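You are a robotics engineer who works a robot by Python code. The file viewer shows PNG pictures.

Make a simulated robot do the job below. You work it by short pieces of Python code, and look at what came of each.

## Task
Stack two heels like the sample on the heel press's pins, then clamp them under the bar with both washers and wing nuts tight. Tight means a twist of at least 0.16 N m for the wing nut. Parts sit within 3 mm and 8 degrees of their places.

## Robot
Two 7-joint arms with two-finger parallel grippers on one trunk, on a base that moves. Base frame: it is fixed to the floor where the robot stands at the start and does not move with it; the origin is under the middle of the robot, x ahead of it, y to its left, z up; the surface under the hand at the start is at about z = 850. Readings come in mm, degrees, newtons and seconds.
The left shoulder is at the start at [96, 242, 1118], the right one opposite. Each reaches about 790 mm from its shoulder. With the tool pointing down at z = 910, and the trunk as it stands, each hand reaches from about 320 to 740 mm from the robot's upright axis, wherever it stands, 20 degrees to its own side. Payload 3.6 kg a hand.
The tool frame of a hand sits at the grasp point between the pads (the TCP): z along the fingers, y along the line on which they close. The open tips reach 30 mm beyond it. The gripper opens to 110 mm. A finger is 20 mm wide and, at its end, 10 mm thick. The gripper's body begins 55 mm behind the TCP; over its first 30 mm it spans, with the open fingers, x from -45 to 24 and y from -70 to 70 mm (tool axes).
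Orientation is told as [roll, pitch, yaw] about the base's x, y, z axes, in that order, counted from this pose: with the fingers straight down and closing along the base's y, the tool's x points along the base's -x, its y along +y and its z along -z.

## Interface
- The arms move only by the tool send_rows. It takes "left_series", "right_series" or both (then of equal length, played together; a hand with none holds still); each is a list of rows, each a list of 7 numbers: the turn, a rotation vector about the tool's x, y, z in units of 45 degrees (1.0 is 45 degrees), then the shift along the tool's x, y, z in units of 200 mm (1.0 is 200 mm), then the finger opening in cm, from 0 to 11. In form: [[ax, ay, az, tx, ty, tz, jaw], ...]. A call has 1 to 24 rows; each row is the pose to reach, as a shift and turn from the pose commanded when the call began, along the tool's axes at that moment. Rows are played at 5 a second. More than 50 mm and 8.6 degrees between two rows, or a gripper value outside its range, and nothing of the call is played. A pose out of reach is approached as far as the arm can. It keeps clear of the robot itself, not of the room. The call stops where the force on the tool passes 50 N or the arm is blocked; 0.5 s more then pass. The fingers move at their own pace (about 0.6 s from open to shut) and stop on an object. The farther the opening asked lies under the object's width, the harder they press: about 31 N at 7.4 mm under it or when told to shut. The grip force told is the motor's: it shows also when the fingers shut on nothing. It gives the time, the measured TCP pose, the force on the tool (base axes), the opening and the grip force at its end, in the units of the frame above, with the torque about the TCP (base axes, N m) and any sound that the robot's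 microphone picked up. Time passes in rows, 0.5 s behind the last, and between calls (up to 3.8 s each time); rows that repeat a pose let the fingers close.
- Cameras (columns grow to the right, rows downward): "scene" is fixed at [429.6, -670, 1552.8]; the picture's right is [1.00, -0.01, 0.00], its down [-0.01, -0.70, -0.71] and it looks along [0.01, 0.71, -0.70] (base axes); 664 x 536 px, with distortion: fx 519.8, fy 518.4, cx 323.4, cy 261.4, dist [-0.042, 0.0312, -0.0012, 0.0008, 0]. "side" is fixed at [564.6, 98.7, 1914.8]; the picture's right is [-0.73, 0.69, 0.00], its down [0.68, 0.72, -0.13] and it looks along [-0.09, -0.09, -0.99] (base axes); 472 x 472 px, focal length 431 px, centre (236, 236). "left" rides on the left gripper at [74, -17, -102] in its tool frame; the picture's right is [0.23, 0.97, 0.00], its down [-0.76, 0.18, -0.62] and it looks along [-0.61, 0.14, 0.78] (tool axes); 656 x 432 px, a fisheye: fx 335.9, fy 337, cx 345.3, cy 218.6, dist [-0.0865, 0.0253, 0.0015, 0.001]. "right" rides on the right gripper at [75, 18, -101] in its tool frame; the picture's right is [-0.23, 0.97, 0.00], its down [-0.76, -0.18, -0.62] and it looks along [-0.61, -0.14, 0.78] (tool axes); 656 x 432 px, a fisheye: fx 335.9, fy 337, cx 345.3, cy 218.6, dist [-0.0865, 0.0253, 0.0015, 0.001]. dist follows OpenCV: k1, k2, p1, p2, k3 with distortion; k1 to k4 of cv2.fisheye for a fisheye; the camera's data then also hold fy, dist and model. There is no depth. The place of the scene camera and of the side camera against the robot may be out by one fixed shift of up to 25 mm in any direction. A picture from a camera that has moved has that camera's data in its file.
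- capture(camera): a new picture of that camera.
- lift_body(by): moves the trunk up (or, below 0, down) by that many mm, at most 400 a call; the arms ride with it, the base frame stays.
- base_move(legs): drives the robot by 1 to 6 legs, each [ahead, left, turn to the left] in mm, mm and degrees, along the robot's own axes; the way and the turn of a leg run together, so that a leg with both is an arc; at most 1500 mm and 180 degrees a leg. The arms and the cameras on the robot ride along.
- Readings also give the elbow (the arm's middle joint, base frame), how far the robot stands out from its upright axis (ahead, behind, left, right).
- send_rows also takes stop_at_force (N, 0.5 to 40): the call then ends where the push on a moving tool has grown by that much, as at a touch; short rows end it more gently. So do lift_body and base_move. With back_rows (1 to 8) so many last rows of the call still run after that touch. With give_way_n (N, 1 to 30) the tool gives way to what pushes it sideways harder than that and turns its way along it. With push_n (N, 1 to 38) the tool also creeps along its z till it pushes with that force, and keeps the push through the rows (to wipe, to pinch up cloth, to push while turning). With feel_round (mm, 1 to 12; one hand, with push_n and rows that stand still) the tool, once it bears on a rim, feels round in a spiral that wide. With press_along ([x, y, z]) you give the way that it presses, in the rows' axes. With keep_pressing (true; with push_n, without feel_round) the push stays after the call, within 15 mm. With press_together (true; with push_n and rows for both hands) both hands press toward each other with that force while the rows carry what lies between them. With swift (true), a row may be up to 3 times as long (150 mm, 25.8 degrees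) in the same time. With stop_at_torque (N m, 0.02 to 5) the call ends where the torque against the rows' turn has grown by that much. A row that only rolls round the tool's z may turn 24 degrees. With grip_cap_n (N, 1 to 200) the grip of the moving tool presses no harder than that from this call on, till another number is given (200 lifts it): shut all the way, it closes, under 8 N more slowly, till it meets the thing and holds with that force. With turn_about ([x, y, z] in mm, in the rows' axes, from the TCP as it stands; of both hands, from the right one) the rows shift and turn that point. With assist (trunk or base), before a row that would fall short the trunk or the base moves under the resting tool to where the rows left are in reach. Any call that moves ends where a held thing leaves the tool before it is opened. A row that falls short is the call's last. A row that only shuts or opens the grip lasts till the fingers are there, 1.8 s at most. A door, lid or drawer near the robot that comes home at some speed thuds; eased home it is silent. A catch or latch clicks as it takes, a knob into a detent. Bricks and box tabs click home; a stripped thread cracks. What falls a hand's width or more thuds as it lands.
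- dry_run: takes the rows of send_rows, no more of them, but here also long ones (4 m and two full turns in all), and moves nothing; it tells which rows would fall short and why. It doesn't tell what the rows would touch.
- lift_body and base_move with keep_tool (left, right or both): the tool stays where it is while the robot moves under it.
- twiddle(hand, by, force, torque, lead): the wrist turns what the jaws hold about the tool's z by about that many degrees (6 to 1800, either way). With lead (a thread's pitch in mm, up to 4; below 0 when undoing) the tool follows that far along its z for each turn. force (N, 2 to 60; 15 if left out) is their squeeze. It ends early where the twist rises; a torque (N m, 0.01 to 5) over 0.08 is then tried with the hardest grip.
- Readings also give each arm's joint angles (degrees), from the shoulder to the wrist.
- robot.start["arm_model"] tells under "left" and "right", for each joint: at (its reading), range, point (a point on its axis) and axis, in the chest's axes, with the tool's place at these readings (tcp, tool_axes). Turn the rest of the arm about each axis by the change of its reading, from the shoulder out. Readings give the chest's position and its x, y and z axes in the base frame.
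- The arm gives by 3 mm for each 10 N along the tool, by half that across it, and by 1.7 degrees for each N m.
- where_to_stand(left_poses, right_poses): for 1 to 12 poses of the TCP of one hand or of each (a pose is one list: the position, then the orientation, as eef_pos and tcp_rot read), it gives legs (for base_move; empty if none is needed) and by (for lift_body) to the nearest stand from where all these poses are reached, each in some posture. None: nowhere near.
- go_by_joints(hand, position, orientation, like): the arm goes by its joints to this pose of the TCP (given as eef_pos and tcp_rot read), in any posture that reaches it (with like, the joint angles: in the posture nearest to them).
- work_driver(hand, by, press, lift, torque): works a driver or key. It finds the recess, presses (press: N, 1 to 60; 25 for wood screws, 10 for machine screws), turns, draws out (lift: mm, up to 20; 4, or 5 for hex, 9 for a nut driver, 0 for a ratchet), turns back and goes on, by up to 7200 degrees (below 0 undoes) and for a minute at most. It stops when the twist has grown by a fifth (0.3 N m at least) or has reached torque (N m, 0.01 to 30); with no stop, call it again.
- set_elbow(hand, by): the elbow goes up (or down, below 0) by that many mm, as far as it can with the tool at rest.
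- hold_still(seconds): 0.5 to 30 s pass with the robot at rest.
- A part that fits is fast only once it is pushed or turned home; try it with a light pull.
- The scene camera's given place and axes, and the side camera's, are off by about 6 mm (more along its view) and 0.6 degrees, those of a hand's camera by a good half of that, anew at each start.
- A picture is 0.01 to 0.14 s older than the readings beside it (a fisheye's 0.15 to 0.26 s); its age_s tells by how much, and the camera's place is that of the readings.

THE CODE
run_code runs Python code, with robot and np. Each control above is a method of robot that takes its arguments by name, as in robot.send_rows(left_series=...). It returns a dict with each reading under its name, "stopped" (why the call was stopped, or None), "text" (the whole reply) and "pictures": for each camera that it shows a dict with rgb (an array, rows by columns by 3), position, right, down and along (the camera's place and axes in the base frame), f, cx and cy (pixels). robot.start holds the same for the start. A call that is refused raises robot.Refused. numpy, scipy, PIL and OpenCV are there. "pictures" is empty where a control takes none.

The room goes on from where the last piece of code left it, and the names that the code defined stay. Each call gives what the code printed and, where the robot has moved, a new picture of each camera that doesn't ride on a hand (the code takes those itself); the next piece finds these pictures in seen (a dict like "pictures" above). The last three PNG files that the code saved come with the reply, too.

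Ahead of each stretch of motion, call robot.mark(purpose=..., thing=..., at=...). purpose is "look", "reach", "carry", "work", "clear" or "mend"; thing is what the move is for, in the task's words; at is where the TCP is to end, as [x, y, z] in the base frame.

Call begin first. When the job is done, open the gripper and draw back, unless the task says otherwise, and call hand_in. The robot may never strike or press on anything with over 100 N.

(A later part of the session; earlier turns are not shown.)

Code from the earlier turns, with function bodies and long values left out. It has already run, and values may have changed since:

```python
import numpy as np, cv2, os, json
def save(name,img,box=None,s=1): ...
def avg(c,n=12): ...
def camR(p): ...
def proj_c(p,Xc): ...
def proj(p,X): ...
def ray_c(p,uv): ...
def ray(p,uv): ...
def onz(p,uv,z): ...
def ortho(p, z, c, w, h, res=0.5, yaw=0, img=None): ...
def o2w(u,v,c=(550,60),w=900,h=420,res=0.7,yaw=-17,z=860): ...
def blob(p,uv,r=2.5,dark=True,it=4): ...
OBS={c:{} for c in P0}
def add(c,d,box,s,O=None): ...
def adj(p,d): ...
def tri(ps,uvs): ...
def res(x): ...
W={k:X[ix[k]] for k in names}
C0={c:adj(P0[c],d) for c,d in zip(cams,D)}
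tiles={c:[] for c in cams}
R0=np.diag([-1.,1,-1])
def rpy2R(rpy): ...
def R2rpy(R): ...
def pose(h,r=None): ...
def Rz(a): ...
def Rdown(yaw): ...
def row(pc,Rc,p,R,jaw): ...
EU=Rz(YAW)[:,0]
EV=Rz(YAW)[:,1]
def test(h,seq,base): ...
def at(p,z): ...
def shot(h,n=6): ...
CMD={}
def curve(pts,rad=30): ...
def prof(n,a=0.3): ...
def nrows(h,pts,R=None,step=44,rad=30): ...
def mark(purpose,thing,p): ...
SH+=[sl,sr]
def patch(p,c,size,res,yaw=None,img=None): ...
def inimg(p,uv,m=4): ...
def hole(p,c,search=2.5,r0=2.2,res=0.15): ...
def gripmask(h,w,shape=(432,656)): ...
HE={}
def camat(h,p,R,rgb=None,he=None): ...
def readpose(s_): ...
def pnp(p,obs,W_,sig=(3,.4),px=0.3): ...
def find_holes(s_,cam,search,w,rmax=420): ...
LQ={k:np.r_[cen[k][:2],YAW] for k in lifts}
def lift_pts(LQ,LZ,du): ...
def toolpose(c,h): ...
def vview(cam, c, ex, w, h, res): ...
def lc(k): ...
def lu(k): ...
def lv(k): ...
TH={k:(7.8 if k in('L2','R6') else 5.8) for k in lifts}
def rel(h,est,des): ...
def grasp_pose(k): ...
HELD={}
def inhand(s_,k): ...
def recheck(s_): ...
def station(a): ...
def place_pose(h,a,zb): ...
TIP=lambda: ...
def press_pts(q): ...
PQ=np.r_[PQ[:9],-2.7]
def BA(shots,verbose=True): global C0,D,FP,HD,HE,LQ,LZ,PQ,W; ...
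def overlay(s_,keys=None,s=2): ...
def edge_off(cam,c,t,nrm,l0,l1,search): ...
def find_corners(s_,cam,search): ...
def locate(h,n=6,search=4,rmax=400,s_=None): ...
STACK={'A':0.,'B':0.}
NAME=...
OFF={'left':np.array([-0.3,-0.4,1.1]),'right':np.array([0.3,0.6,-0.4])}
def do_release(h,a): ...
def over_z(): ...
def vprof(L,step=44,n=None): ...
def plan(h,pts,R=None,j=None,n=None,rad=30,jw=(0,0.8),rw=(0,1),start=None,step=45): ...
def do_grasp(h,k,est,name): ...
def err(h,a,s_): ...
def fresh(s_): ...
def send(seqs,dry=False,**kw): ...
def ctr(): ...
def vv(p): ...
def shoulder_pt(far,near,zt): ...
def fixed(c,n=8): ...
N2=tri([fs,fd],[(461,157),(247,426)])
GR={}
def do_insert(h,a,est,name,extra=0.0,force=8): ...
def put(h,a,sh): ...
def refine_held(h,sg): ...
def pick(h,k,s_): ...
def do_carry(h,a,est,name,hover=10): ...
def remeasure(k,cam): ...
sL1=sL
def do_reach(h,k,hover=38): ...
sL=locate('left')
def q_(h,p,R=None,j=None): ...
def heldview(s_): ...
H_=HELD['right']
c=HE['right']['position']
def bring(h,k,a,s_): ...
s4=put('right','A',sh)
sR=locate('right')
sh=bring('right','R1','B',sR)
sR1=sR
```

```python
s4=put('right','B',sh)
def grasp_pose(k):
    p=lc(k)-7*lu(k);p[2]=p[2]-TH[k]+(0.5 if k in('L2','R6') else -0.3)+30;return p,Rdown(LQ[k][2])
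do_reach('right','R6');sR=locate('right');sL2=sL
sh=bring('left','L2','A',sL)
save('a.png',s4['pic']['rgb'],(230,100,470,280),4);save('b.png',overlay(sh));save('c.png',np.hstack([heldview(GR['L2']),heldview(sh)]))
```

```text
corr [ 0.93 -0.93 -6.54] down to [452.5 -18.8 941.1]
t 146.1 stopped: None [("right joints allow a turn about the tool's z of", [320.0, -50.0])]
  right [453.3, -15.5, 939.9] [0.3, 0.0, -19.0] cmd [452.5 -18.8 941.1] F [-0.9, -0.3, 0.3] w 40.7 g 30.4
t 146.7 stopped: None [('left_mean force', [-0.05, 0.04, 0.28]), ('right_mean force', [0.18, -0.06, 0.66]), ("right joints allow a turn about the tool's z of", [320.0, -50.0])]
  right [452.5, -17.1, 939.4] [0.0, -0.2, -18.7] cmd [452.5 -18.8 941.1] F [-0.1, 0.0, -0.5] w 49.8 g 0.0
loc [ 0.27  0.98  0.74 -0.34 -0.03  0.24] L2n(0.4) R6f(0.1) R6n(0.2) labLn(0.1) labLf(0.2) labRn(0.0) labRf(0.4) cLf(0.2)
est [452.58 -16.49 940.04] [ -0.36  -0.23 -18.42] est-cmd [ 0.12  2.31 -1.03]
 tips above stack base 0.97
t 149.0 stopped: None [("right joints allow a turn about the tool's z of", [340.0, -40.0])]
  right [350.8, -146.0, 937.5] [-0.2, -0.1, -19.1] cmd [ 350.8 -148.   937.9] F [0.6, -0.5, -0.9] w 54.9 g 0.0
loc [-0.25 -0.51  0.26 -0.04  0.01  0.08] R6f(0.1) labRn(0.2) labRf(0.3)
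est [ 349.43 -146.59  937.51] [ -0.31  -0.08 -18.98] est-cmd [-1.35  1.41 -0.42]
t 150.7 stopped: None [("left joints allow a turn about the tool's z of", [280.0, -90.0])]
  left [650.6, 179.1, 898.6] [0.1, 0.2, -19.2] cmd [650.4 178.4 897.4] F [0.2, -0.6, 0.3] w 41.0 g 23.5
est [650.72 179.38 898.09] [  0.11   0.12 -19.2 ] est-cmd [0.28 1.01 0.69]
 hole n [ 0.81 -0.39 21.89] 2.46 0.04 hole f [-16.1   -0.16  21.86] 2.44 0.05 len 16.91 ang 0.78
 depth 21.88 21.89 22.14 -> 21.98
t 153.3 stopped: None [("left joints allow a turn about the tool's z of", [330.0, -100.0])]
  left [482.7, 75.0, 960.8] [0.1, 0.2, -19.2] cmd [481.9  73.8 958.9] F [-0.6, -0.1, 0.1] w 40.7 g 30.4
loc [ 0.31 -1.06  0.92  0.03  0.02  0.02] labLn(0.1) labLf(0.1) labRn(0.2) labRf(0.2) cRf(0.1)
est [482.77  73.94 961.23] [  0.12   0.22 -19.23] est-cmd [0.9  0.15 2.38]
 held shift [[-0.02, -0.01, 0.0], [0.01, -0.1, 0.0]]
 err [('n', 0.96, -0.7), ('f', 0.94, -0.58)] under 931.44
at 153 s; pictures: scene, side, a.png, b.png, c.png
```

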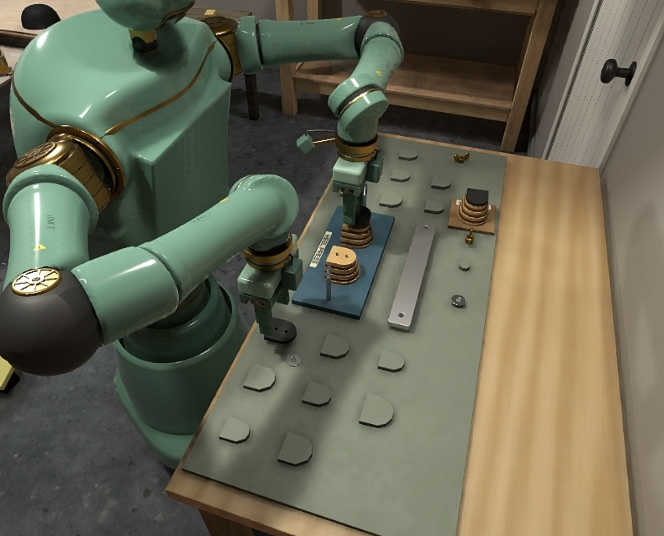

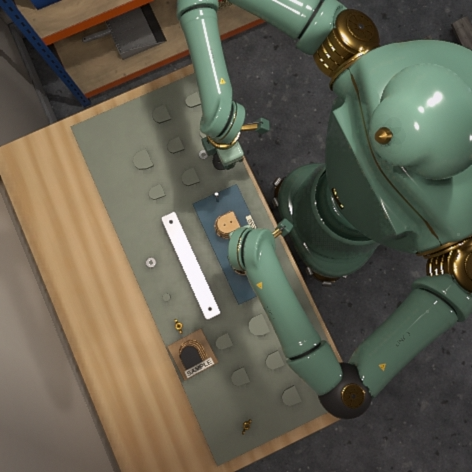

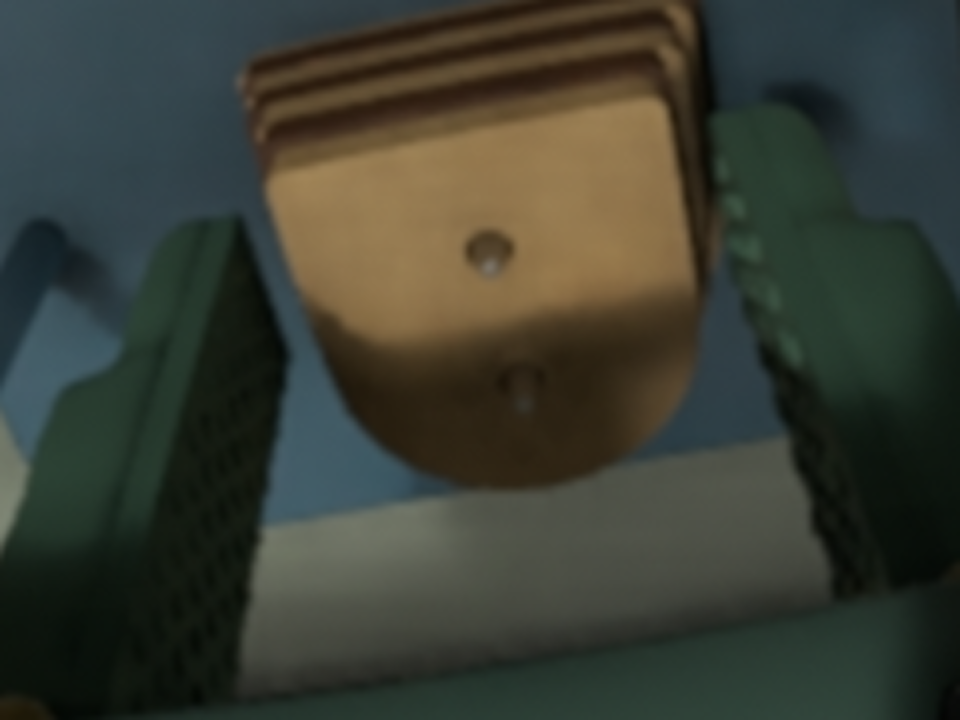

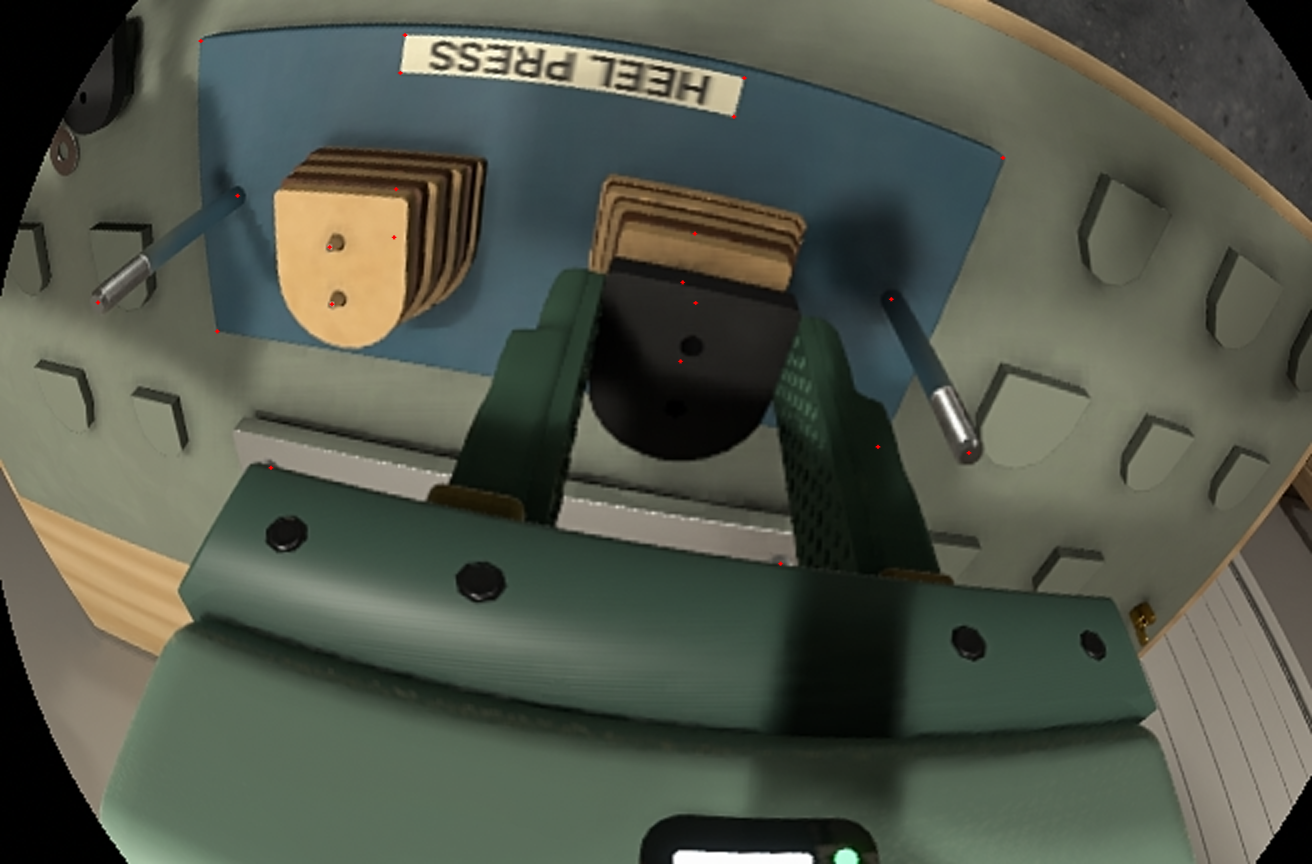

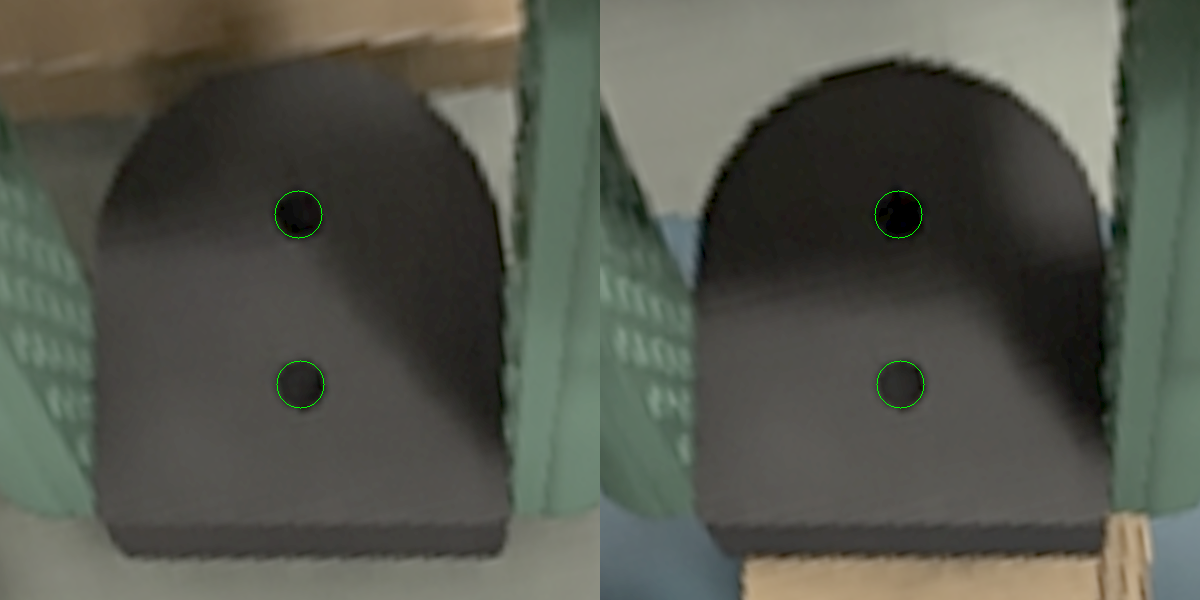

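```python
s4=put('left','A',sh)
save('a.png',(255*(s4['pic']['rgb']/255.)**0.7).astype(np.uint8),(230,80,470,280),4)
def crop(cam,X,r=30,s=8,g=0.7):
    uv=np.round(proj(cam,X)[0]).astype(int);im=np.pad(cam['rgb'],((r,r),(r,r),(0,0)))[uv[1]:uv[1]+2*r,uv[0]:uv[0]+2*r]
    print('box',uv-r);return cv2.resize((255*(im/255.)**g).astype(np.uint8),None,fx=s,fy=s,interpolation=cv2.INTER_CUBIC)
N1=tri([sL1['cam'],C0['side']],[(106.3,198.3),OBS['side']['N1']]);print(N1)
save('b.png',np.vstack([np.hstack([crop(c,N1,28,8) for c in (sL1['cam'],GR['L1']['cam'],GR['L4']['cam'])]),np.hstack([crop(c,N2,28,8) for c in (sL2['cam'],GR['L2']['cam'],GR['L1']['cam'])])]))
```

```text
corr [-0.49  0.64 -7.25] down to [481.6  74.1 942.7]
t 154.5 stopped: None [("left joints allow a turn about the tool's z of", [330.0, -100.0])]
  left [482.2, 75.5, 945.4] [-0.3, 0.0, -19.3] cmd [481.6  74.1 942.7] F [-0.5, 1.9, 5.8] w 40.7 g 30.9
t 156.3 stopped: None [('left_mean force', [-0.2, 0.13, 0.5]), ('right_mean force', [-0.11, 0.08, -0.03]), ("left joints allow a turn about the tool's z of", [330.0, -100.0])]
  left [482.5, 75.0, 945.4] [-0.4, 0.1, -19.3] cmd [481.6  74.1 942.7] F [0.6, 0.7, -0.4] w 48.9 g 0.1
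loc [-0.18 -0.54  0.52  0.04  0.04  0.01] labLn(0.1) labLf(0.1) labRn(0.1) labRf(0.3) cRf(0.1)
est [482.43  74.73 945.97] [ -0.28   0.13 -19.27] est-cmd [0.82 0.58 3.29]
 tips above stack base 1.1
[708.26071195  73.56103196 870.70584998]
box [ 79 171]
box [ 54 202]
box [ 89 280]
box [540 207]
box [554 242]
box [467 233]
at 156 s; pictures: scene, side, a.png, b.png
```

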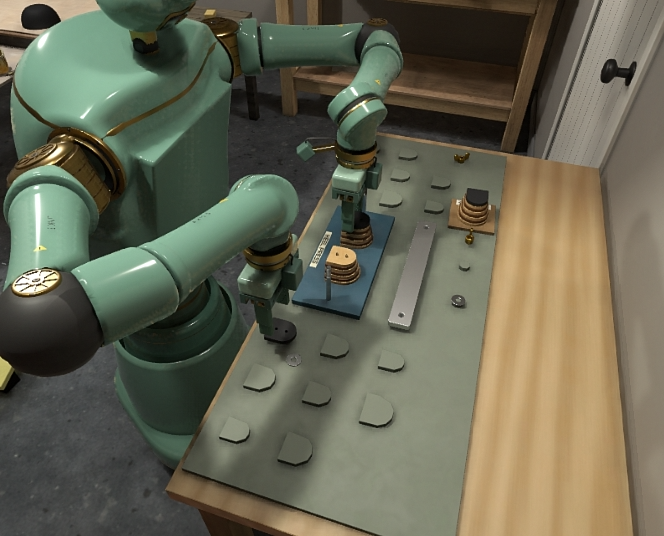

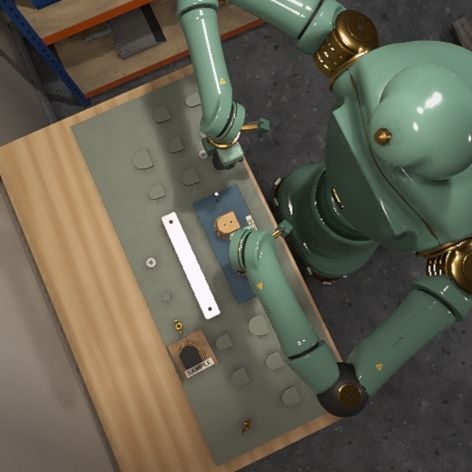

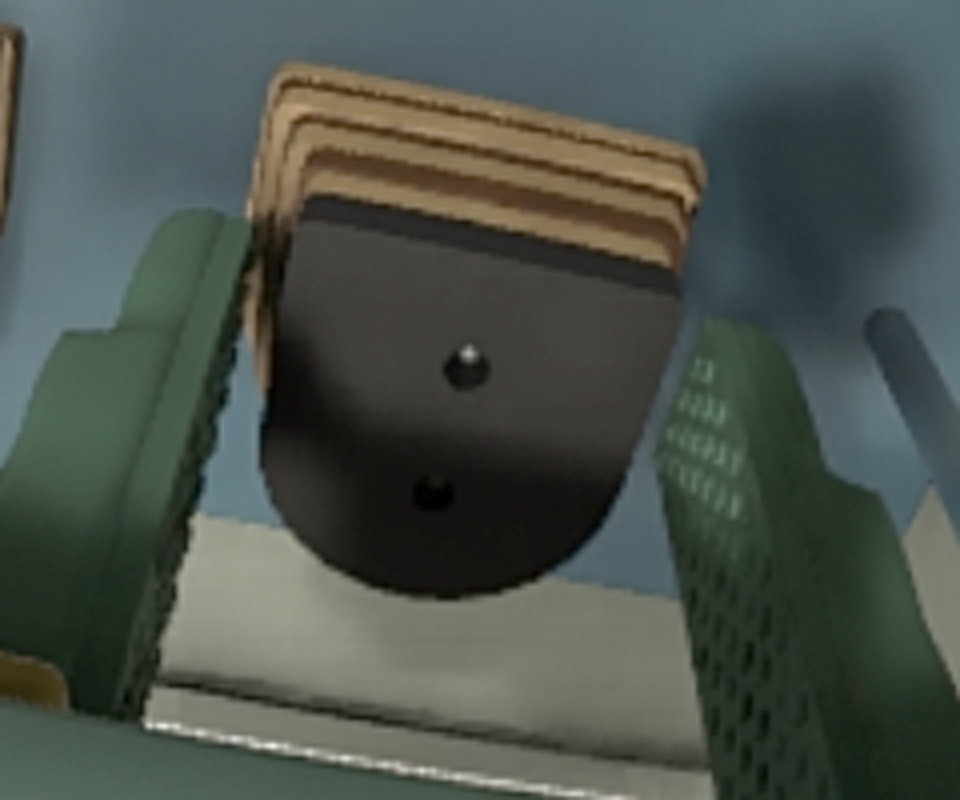

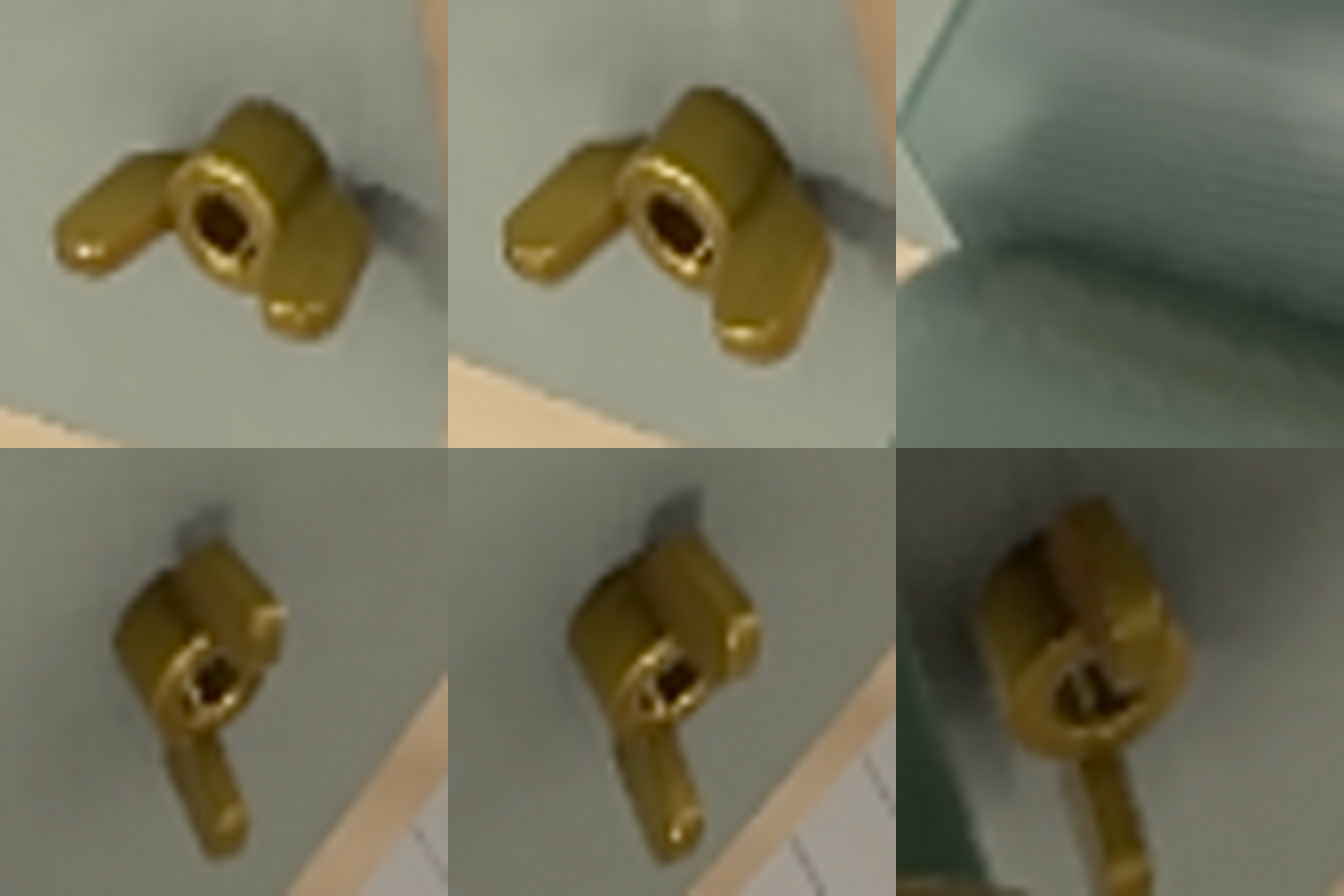

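```python
def px(box,uv,s=8): return np.array(box)+(np.array(uv)+.5)/s-.5
def tri2(cs,uvs):
    X=tri(cs,uvs);print(X.round(2),'uv',((X-ctr())@EU).round(1),vv(X).round(1),[np.linalg.norm(proj(c,X)[0]-u).round(1) for c,u in zip(cs,uvs)]);return X
c1=[sL1['cam'],GR['L1']['cam']];b1=[(79,171),(54,202)]
N1=tri2(c1+[C0['side']],[px(b1[0],(222,222)),px(b1[1],(228,222)),OBS['side']['N1']])
a=tri2(c1,[px(b1[0],(87,252)),px(b1[1],(84,258))]);b=tri2(c1,[px(b1[0],(300,318)),px(b1[1],(302,338))])
for z in (880,882):
    a=onz(c1[0],px(b1[0],(87,252)),z)[0];b=onz(c1[0],px(b1[0],(300,318)),z)[0];print(z,(a+b)/2,np.linalg.norm(a-b),np.degrees(np.arctan2(*(b-a)[1::-1])))
c2=[sL2['cam'],GR['L2']['cam'],GR['L1']['cam']];b2=[(540,207),(554,242),(467,233)]
N2=tri2(c2,[px(b2[0],(208,234)),px(b2[1],(220,234)),px(b2[2],(202,247))])
a=tri2(c2,[px(b2[0],(268,187)),px(b2[1],(294,200)),px(b2[2],(239,197))])
for z in (880,882):
    a=onz(c2[0],px(b2[0],(268,187)),z)[0];b=onz(c2[0],px(b2[0],(225,387)),z)[0];print(z,(a+b)/2,np.linalg.norm(a-b),np.degrees(np.arctan2(*(b-a)[1::-1])))
save('a.png',np.vstack([np.hstack([vview(c1[0],at(N1,868),-EV,60,40,0.1),vview(c1[1],at(N1,868),-EV,60,40,0.1)]),np.hstack([patch(c2[0],N2,60,.1,img=c2[0]['rgb'])[0],patch(c1[0],N1,60,.1,img=c1[0]['rgb'])[0]])]))
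```

```text
[708.12  73.48 870.58] uv 206.8 119.8 [np.float64(0.3), np.float64(0.5), np.float64(0.3)]
[702.7   62.87 881.09] uv 205.1 108.0 [np.float64(0.2), np.float64(0.3)]
[712.88  89.22 880.39] uv 206.2 136.2 [np.float64(0.3), np.float64(0.3)]
880 [708.47262202  75.2032657  880.        ] 29.046683706781405 70.33811262746588
882 [707.13624202  77.6103015  882.        ] 28.677450483844133 70.33811262746588
[748.1  347.62 871.17] uv 156.2 392.2 [np.float64(0.9), np.float64(0.8), np.float64(1.2)]
[731.48 342.72 881.89] uv 142.0 382.2 [np.float64(0.6), np.float64(0.9), np.float64(1.0)]
880 [747.49923455 346.9691616  880.        ] 29.228162891425917 12.014256881097573
882 [745.3354454  344.88119559 882.        ] 28.85801864012284 12.014256881097563
at 156 s; pictures: a.png
```

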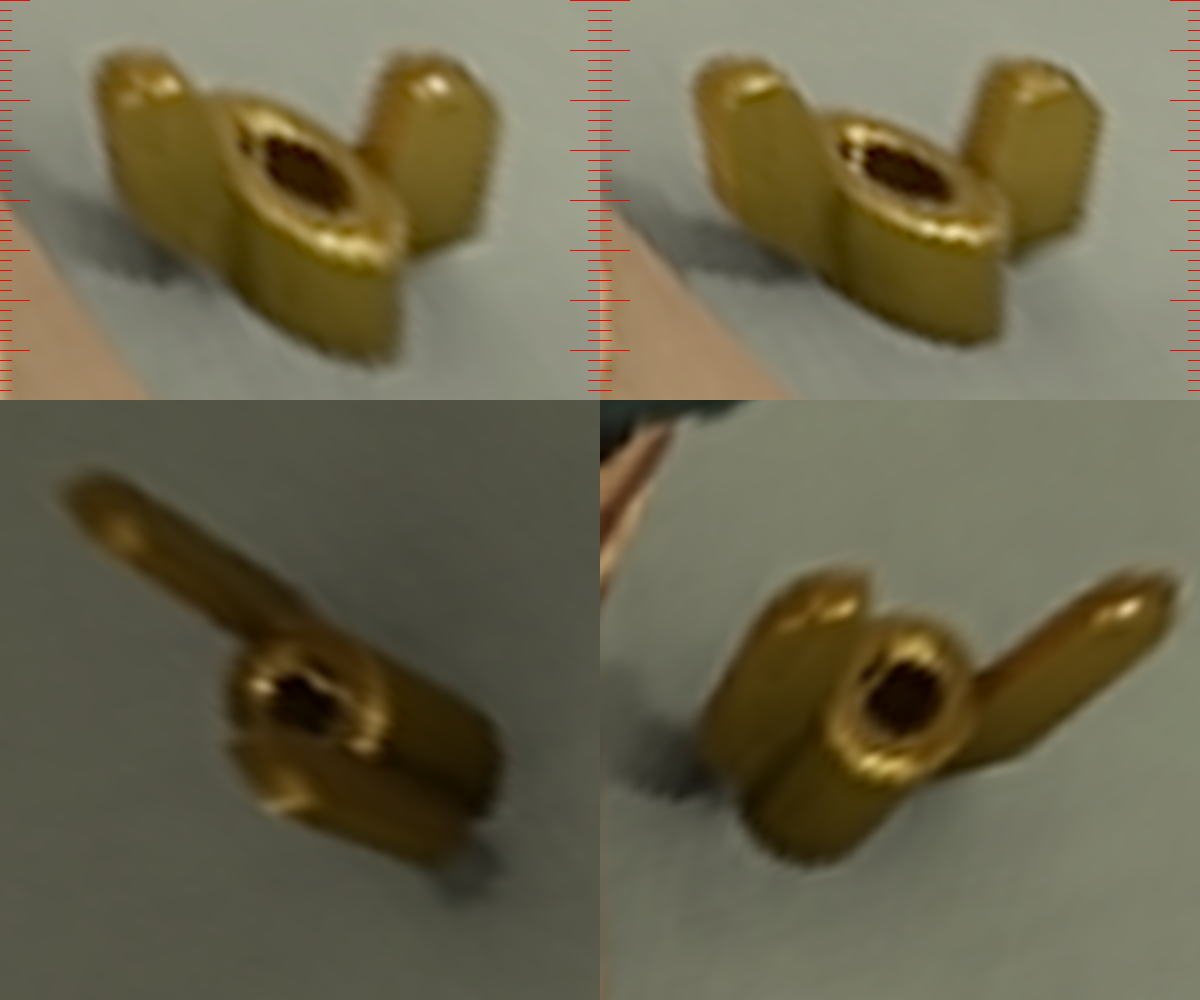

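```python
N2=np.array([747.6,347.2,870.7]);A2=13.;A1=70.3
def go(h,pts,R=None,j=None,purpose='reach',thing='',rad=40,**kw):
    seq=plan(h,pts,R,j,rad=rad,**kw)
    t=send({h:seq},dry=True)
    if 'every row' not in t: print(t);raise Exception(t)
    mark(purpose,thing,pts[-1]);return send({h:seq})
c=CMD['left']['p'];p=at(N2,930)-OFF['left']*[0,0,0.5]
print(send({'left':[q_('left',at(c,1000)),q_('left',p,Rdown(A2)),q_('left',at(p,890),Rdown(A2))]},dry=True))
go('left',[at(c,over_z()),at(c+(p-c)*0.4,over_z()),at(p,955),p],Rdown(A2),36,'reach','far wing nut',jw=(0.25,0.8),rw=(0.15,0.9))
sN2=locate('left')
sh=bring('right','R6','B',sR)
save('a.png',sN2['pic']['rgb'],s=2);save('b.png',overlay(sh));save('c.png',np.hstack([heldview(GR['R6']),heldview(sh)]))
```

```text
every row is in reach
t 159.5 stopped: None [("left joints allow a turn about the tool's z of", [280.0, -90.0])]
  left [748.4, 348.4, 929.6] [-0.1, 0.3, 12.9] cmd [747.6 347.2 928.4] F [0.0, 0.3, 0.4] w 36.8 g 0.0
est [748.03 348.32 929.28] [-0.05  0.25 12.85] est-cmd [0.43 1.12 0.93]
t 161.2 stopped: None [("right joints allow a turn about the tool's z of", [330.0, -50.0])]
  right [351.1, -146.1, 897.3] [0.3, 0.1, -18.5] cmd [ 352.2 -147.1  899.3] F [1.6, -0.4, 1.1] w 40.9 g 25.0
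loc [ 0.64  0.26  0.49  0.01 -0.02  0.01] labRn(0.2) labRf(0.3)
est [ 351.3  -145.37  898.56] [  0.25   0.16 -18.51] est-cmd [-0.94  1.73 -0.76]
 hole n [ 1.83  0.14 22.36] 2.24 0.12 hole f [-1.488e+01  1.000e-02  2.232e+01] 2.35 0.04 len 16.71 ang -0.42
 depth 22.34 21.85 24.1 -> 22.44
t 163.7 stopped: None [("right joints allow a turn about the tool's z of", [330.0, -50.0])]
  right [451.1, -16.7, 959.3] [0.1, 0.0, -19.1] cmd [451.6 -18.3 961.5] F [0.6, -0.4, 0.5] w 40.9 g 25.2
loc [-0.06 -0.63 -0.01 -0.01 -0.    0.02] labLn(0.1) labLf(0.3) labRn(0.2) labRf(0.1) cLf(0.1)
est [451.51 -17.13 960.18] [  0.03  -0.06 -19.06] est-cmd [-0.1   1.13 -1.31]
 held shift [[0.19, 0.01, 0.0], [-0.14, 0.1, 0.0]]
 err [('n', -0.12, -0.76), ('f', -0.35, -0.95)] under 929.91
at 164 s; pictures: scene, side, a.png, b.png, c.png
```

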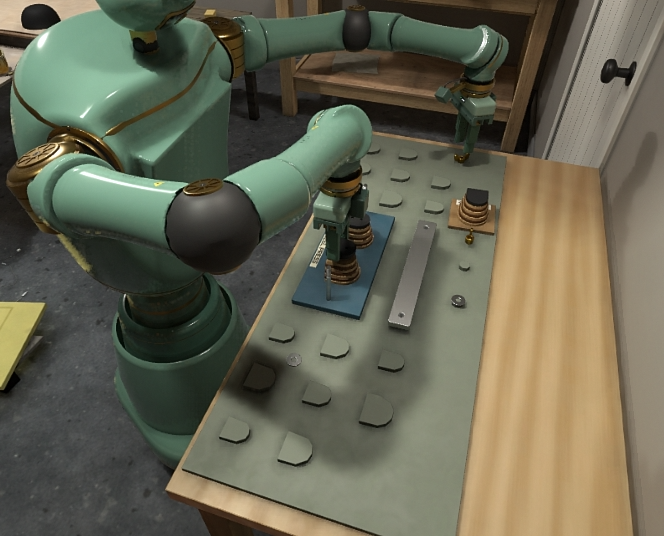

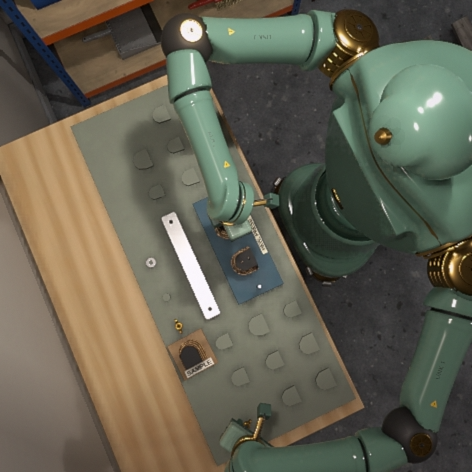

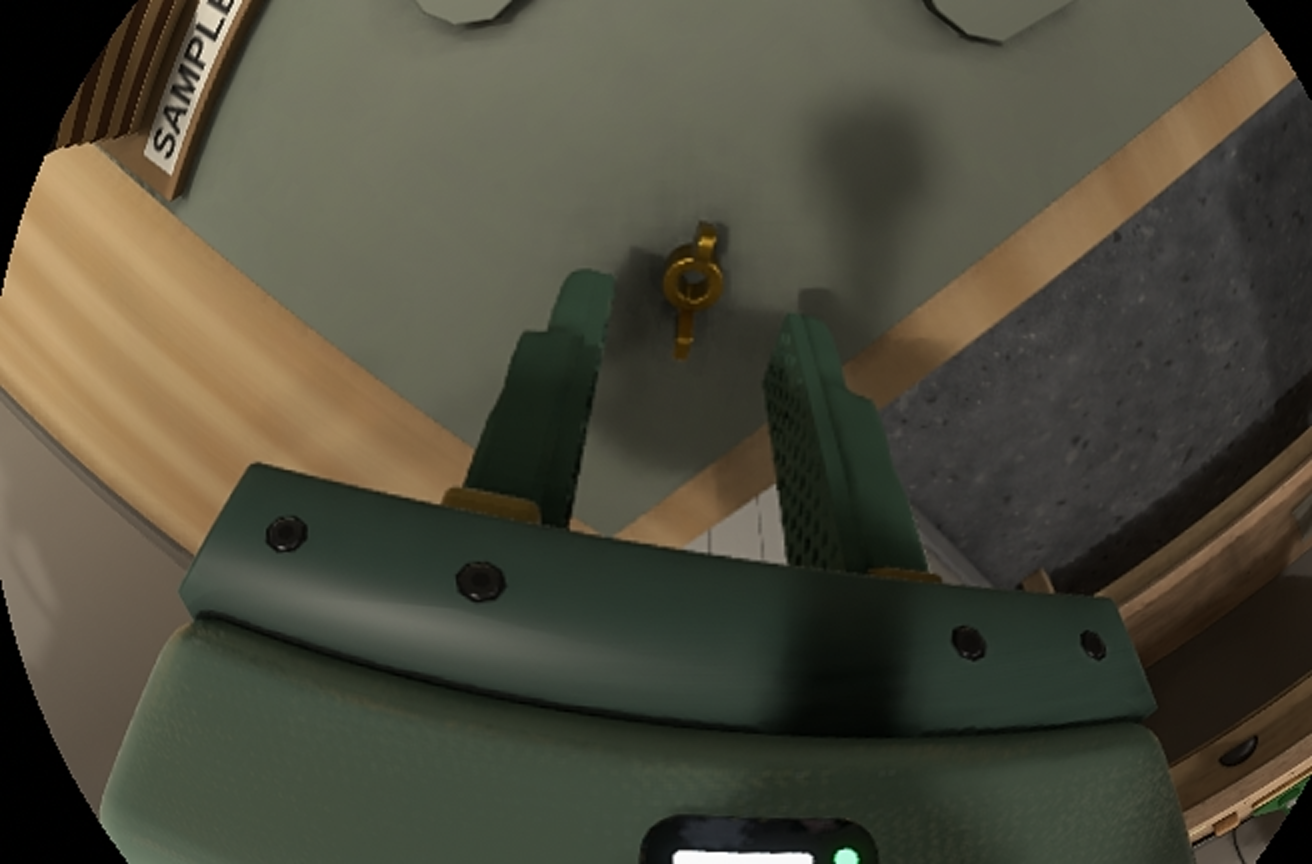

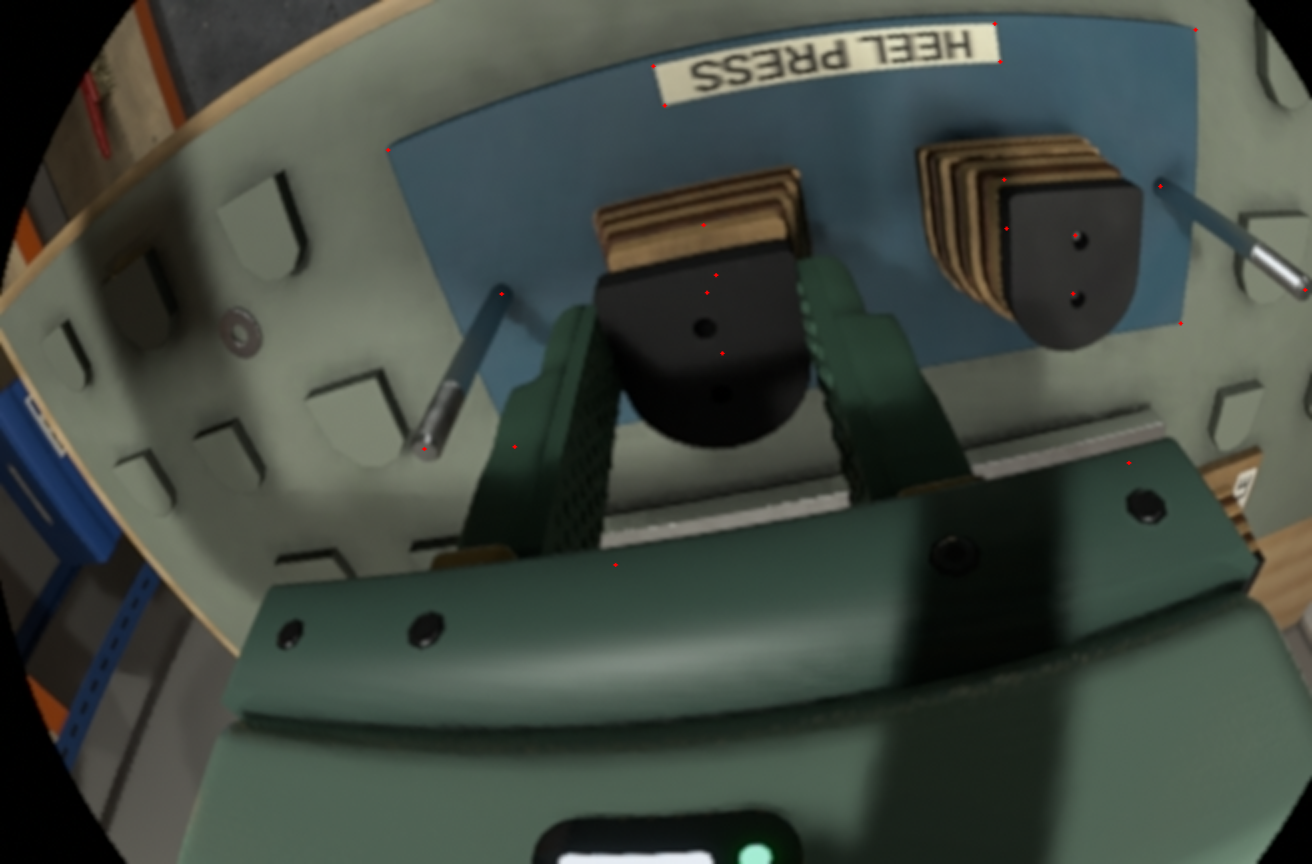

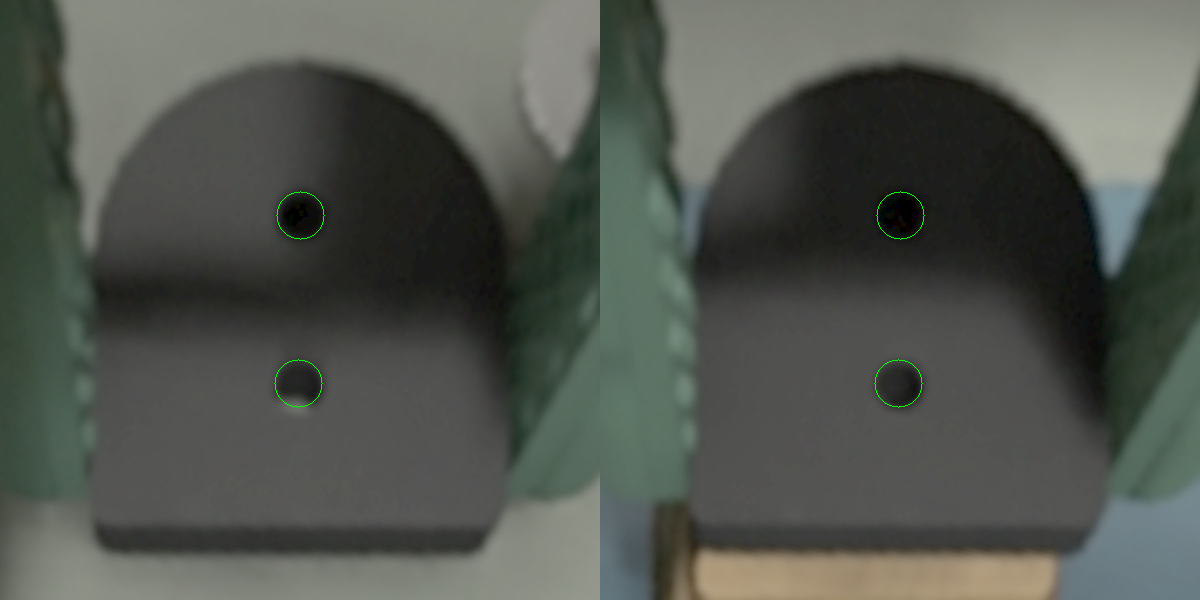

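```python
shB8=sh
STACK['B']+=0.5
s4=put('right','B',sh)
save('a.png',(255*(s4['pic']['rgb']/255.)**0.7).astype(np.uint8),(230,80,470,280),4)
extra=[GR[k] for k in ('L4','L1','L2','R4','R1','R5','R3')]+[sL1,sL2,sR1]
ALL=SH+[s_ for s_ in extra if not any(s_ is t for t in SH)]
tiles=[]
for i,s_ in enumerate(ALL):
    m=gripmask(s_['h'],s_['w'])
    for k in ('barL','barR'):
        uv=proj(s_['cam'],W[k])
        if inimg(s_['cam'],uv,10)[0] and not m[int(uv[0,1]),int(uv[0,0])] and np.linalg.norm(W[k]-s_['cam']['position'])<260:
            u,inf=hole(s_['cam'],W[k],3,4.7);im,_=patch(s_['cam'],inf['X'],24,0.1,img=s_['cam']['rgb']);im=im.copy();cv2.circle(im,(120,120),int(inf['r']*10),(255,0,0),1);cv2.putText(im,str(i)+k,(5,20),0,.6,(255,255,0));tiles.append(im)
            print(i,s_['h'],k,inf['X'].round(2),round(inf['r'],2),round(inf['e'],2));s_.setdefault('bar',{})[k]=(u,inf['e'])
while len(tiles)%5: tiles.append(tiles[0]*0)
save('b.png',np.vstack([np.hstack(tiles[i:i+5]) for i in range(0,len(tiles),5)]))
```

```text
corr [ 0.33  0.45 -5.73] down to [451.8 -18.  947.1]
t 164.7 stopped: None [("right joints allow a turn about the tool's z of", [320.0, -50.0])]
  right [452.4, -17.2, 945.4] [0.2, -0.1, -18.6] cmd [451.8 -18.  947.1] F [-0.2, 0.4, 1.0] w 40.9 g 24.9
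t 165.3 stopped: None [('left_mean force', [0.05, 0.19, 0.39]), ('right_mean force', [-0.27, 0.26, 0.21]), ("right joints allow a turn about the tool's z of", [320.0, -50.0])]
  right [452.6, -18.1, 946.3] [0.2, -0.1, -18.6] cmd [451.8 -18.  947.1] F [-0.1, -0.8, -0.3] w 48.8 g 0.0
loc [ 0.05 -0.48 -0.04 -0.02  0.03  0.02] labLn(0.1) labLf(0.2) labRn(0.2) labRf(0.1) cLf(0.1)
est [452.08 -18.18 945.71] [  0.08  -0.04 -18.55] est-cmd [ 0.29 -0.16 -1.41]
 tips above stack base 0.34
Traceback (most recent call last):
  File "code47", line 6, in <module>
    extra=[GR[k] for k in ('L4','L1','L2','R4','R1','R5','R3')]+[sL1,sL2,sR1]
           ~~^^^
KeyError: 'R5'
at 165 s; pictures: scene, side, a.png
```

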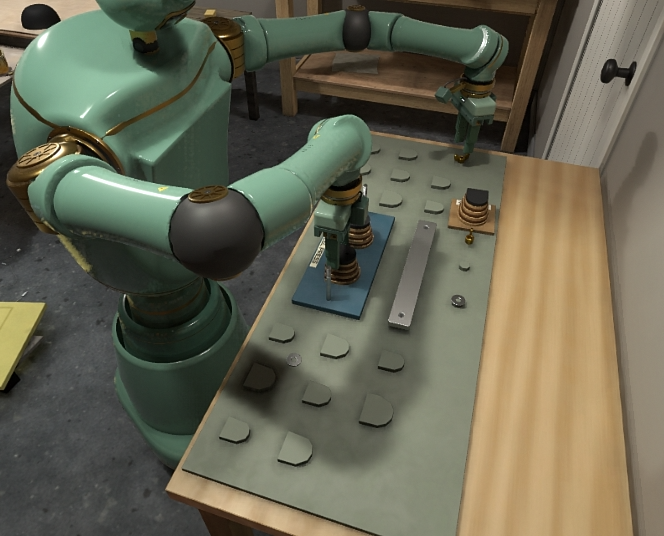

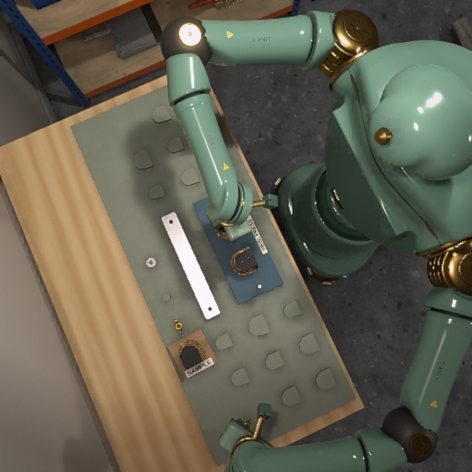

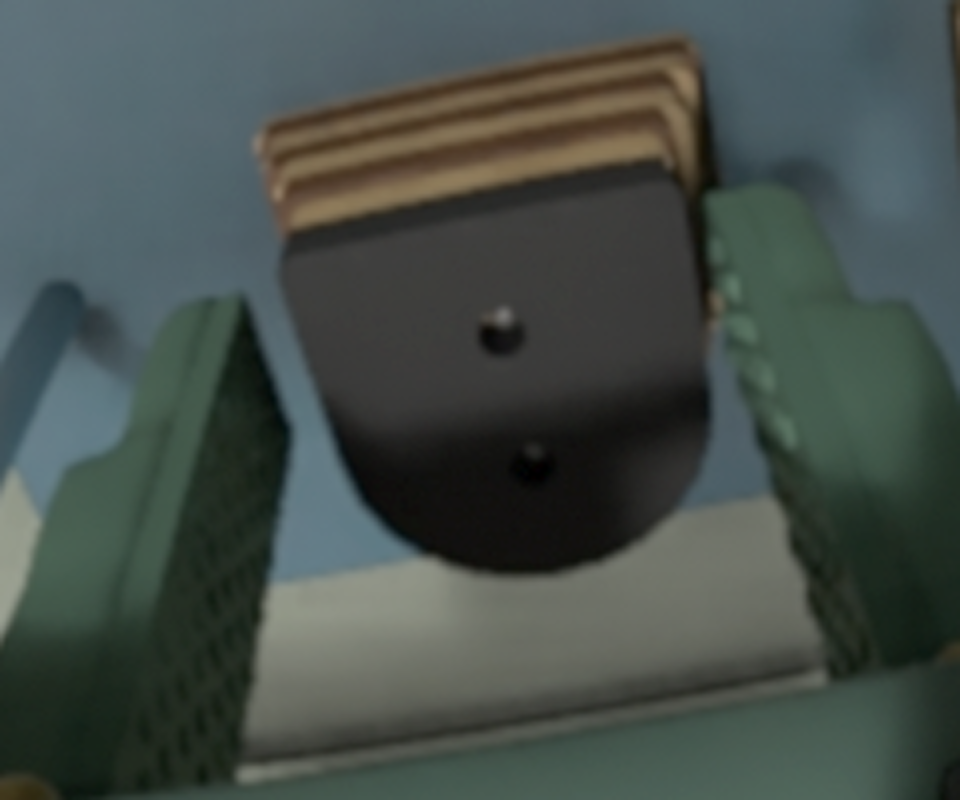

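```python
extra=[GR[k] for k in ('L4','L1','L2','R4','R1','R3')]+[sL1,sL2,sR1]
ALL=SH+[s_ for s_ in extra if not any(s_ is t for t in SH)]
tiles=[]
for i,s_ in enumerate(ALL):
    m=gripmask(s_['h'],s_['w'])
    for k in ('barL','barR'):
        uv=proj(s_['cam'],W[k])
        if inimg(s_['cam'],uv,10)[0] and not m[int(uv[0,1]),int(uv[0,0])] and np.linalg.norm(W[k]-s_['cam']['position'])<260:
            u,inf=hole(s_['cam'],W[k],3,4.7);im,_=patch(s_['cam'],inf['X'],24,0.1,img=s_['cam']['rgb']);im=im.copy();cv2.circle(im,(120,120),int(inf['r']*10),(255,0,0),1);cv2.putText(im,str(i)+k,(5,20),0,.6,(255,255,0));tiles.append(im)
            print(i,s_['h'],k,inf['X'].round(2),round(inf['r'],2),round(inf['e'],2));s_.setdefault('bar',{})[k]=(u,inf['e'])
while len(tiles)%5: tiles.append(tiles[0]*0)
save('b.png',np.vstack([np.hstack(tiles[i:i+5]) for i in range(0,len(tiles),5)]))
bm=(W['barL']+W['barR'])/2;print(W['barL'],W['barR'])
save('a.png',np.vstack([np.hstack([patch(s_['cam'],W[k],70,0.1,img=s_['cam']['rgb'])[0] for s_,k in((sL2,'barL'),(sR1,'barR'))]),np.hstack([vview(SH[7]['cam'],bm-19*EU,-EV,70,40,.1),vview(C0['scene'],W['barR']-19.5*EV,EU,70,40,.1)])]))
```

```text
5 right barR [ 551.49 -122.46  878.3 ] 4.38 0.06
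13 left barL [626.18  96.55 878.34] 4.62 0.08
14 left barL [626.35  98.29 878.34] 4.77 0.11
16 right barR [ 551.72 -122.13  878.3 ] 4.65 0.11
18 left barL [626.27  96.45 878.34] 4.75 0.09
19 left barL [626.24  96.67 878.34] 4.92 0.07
20 right barR [ 551.68 -122.28  878.3 ] 4.65 0.11
[627.05092201  96.38295335 878.34478706] [ 552.31886725 -121.50732485  878.29569646]
at 165 s; pictures: b.png, a.png
```

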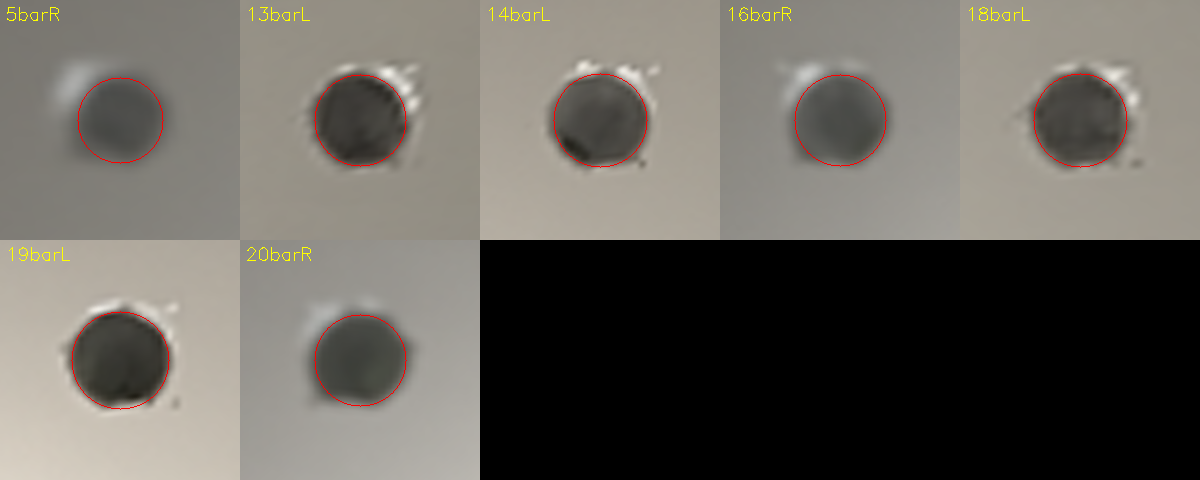

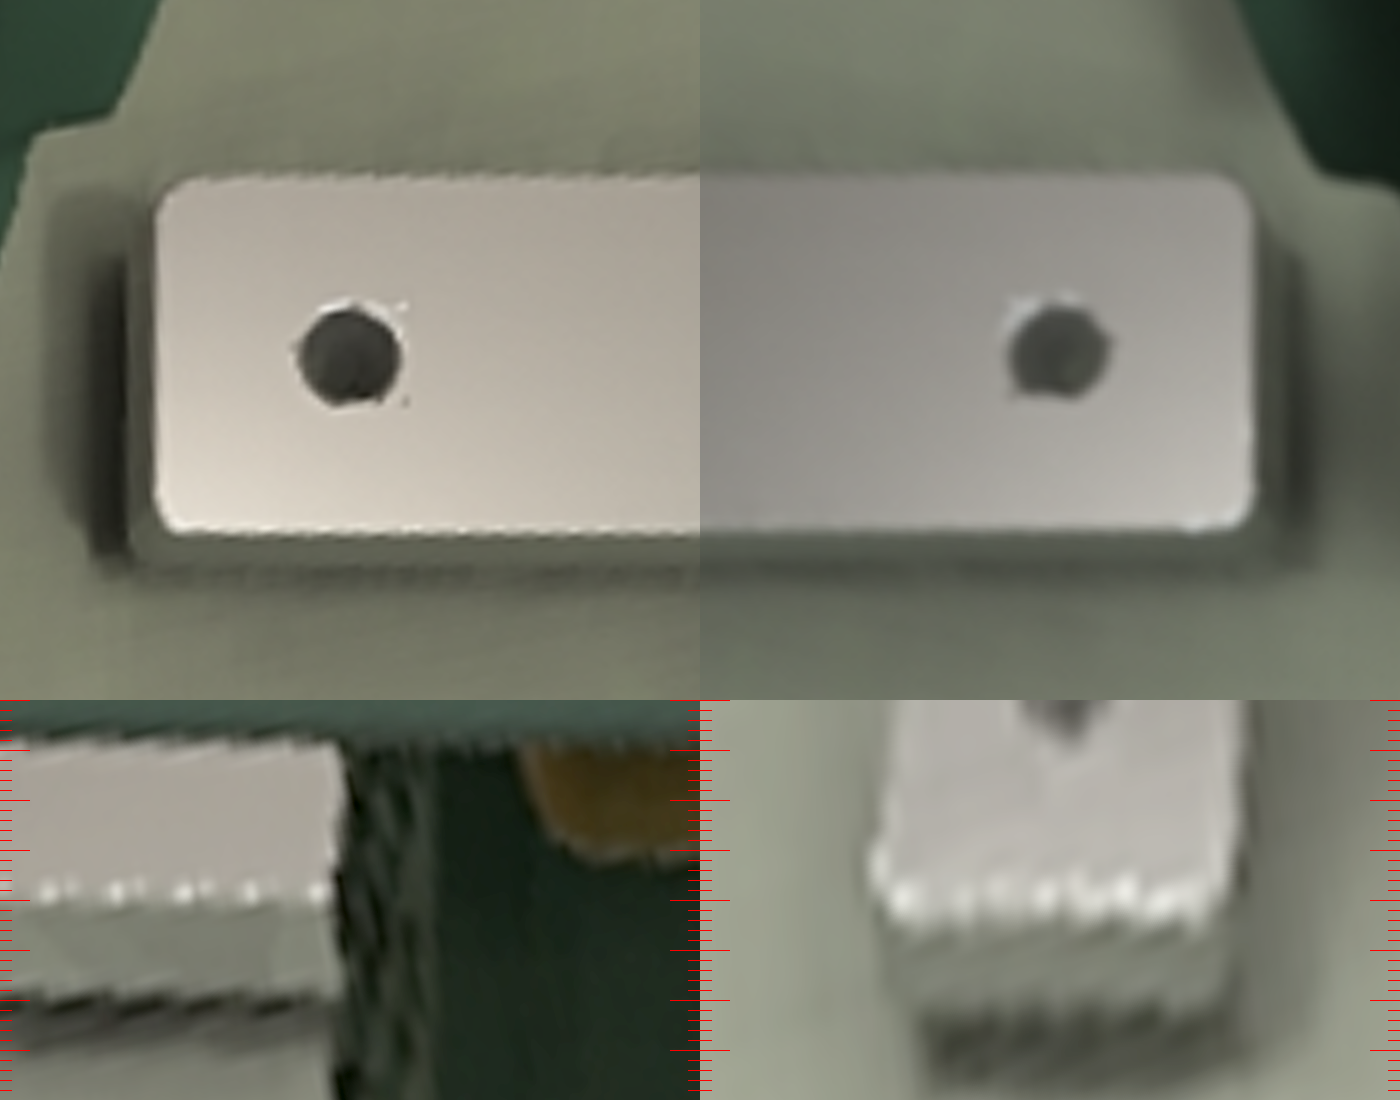

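```python
W['barL']=np.array([626.2,96.3,878.6]);W['barR']=np.array([551.7,-122.0,878.6]);BM=(W['barL']+W['barR'])/2
RB=Rdown(PQ[3]-90)
c=CMD['right']['p'];p=at(BM,932)
print(send({'right':[q_('right',at(c,975)),q_('right',p,RB),q_('right',at(p,896),RB),q_('right',at(p,1000),RB),q_('right',at(ctr(),1000),RB),q_('right',at(ctr(),950),RB)]},dry=True))
Rc=Rz(-90)@CMD['right']['R']
go('right',[at(c,975),at(p,968),p],Rc,54,'reach','bar',rad=30,rw=(0.08,0.97))
sB=locate('right')
save('a.png',overlay(sB))
```

```text
every row is in reach
t 168.7 stopped: None [("right joints allow a turn about the tool's z of", [250.0, -110.0])]
  right [588.3, -11.8, 930.3] [-0.1, -0.2, -108.9] cmd [589.  -12.8 932. ] F [0.2, -0.4, 1.1] w 54.2 g 0.0
loc [ 0.19 -3.15  0.36 -0.02  0.01  0.03] labRn(1.6) labRf(0.2)
est [588.36 -15.28 929.99] [  -0.17   -0.21 -108.84] est-cmd [-0.59 -2.43 -2.01]
at 169 s; pictures: scene, side, a.png
```

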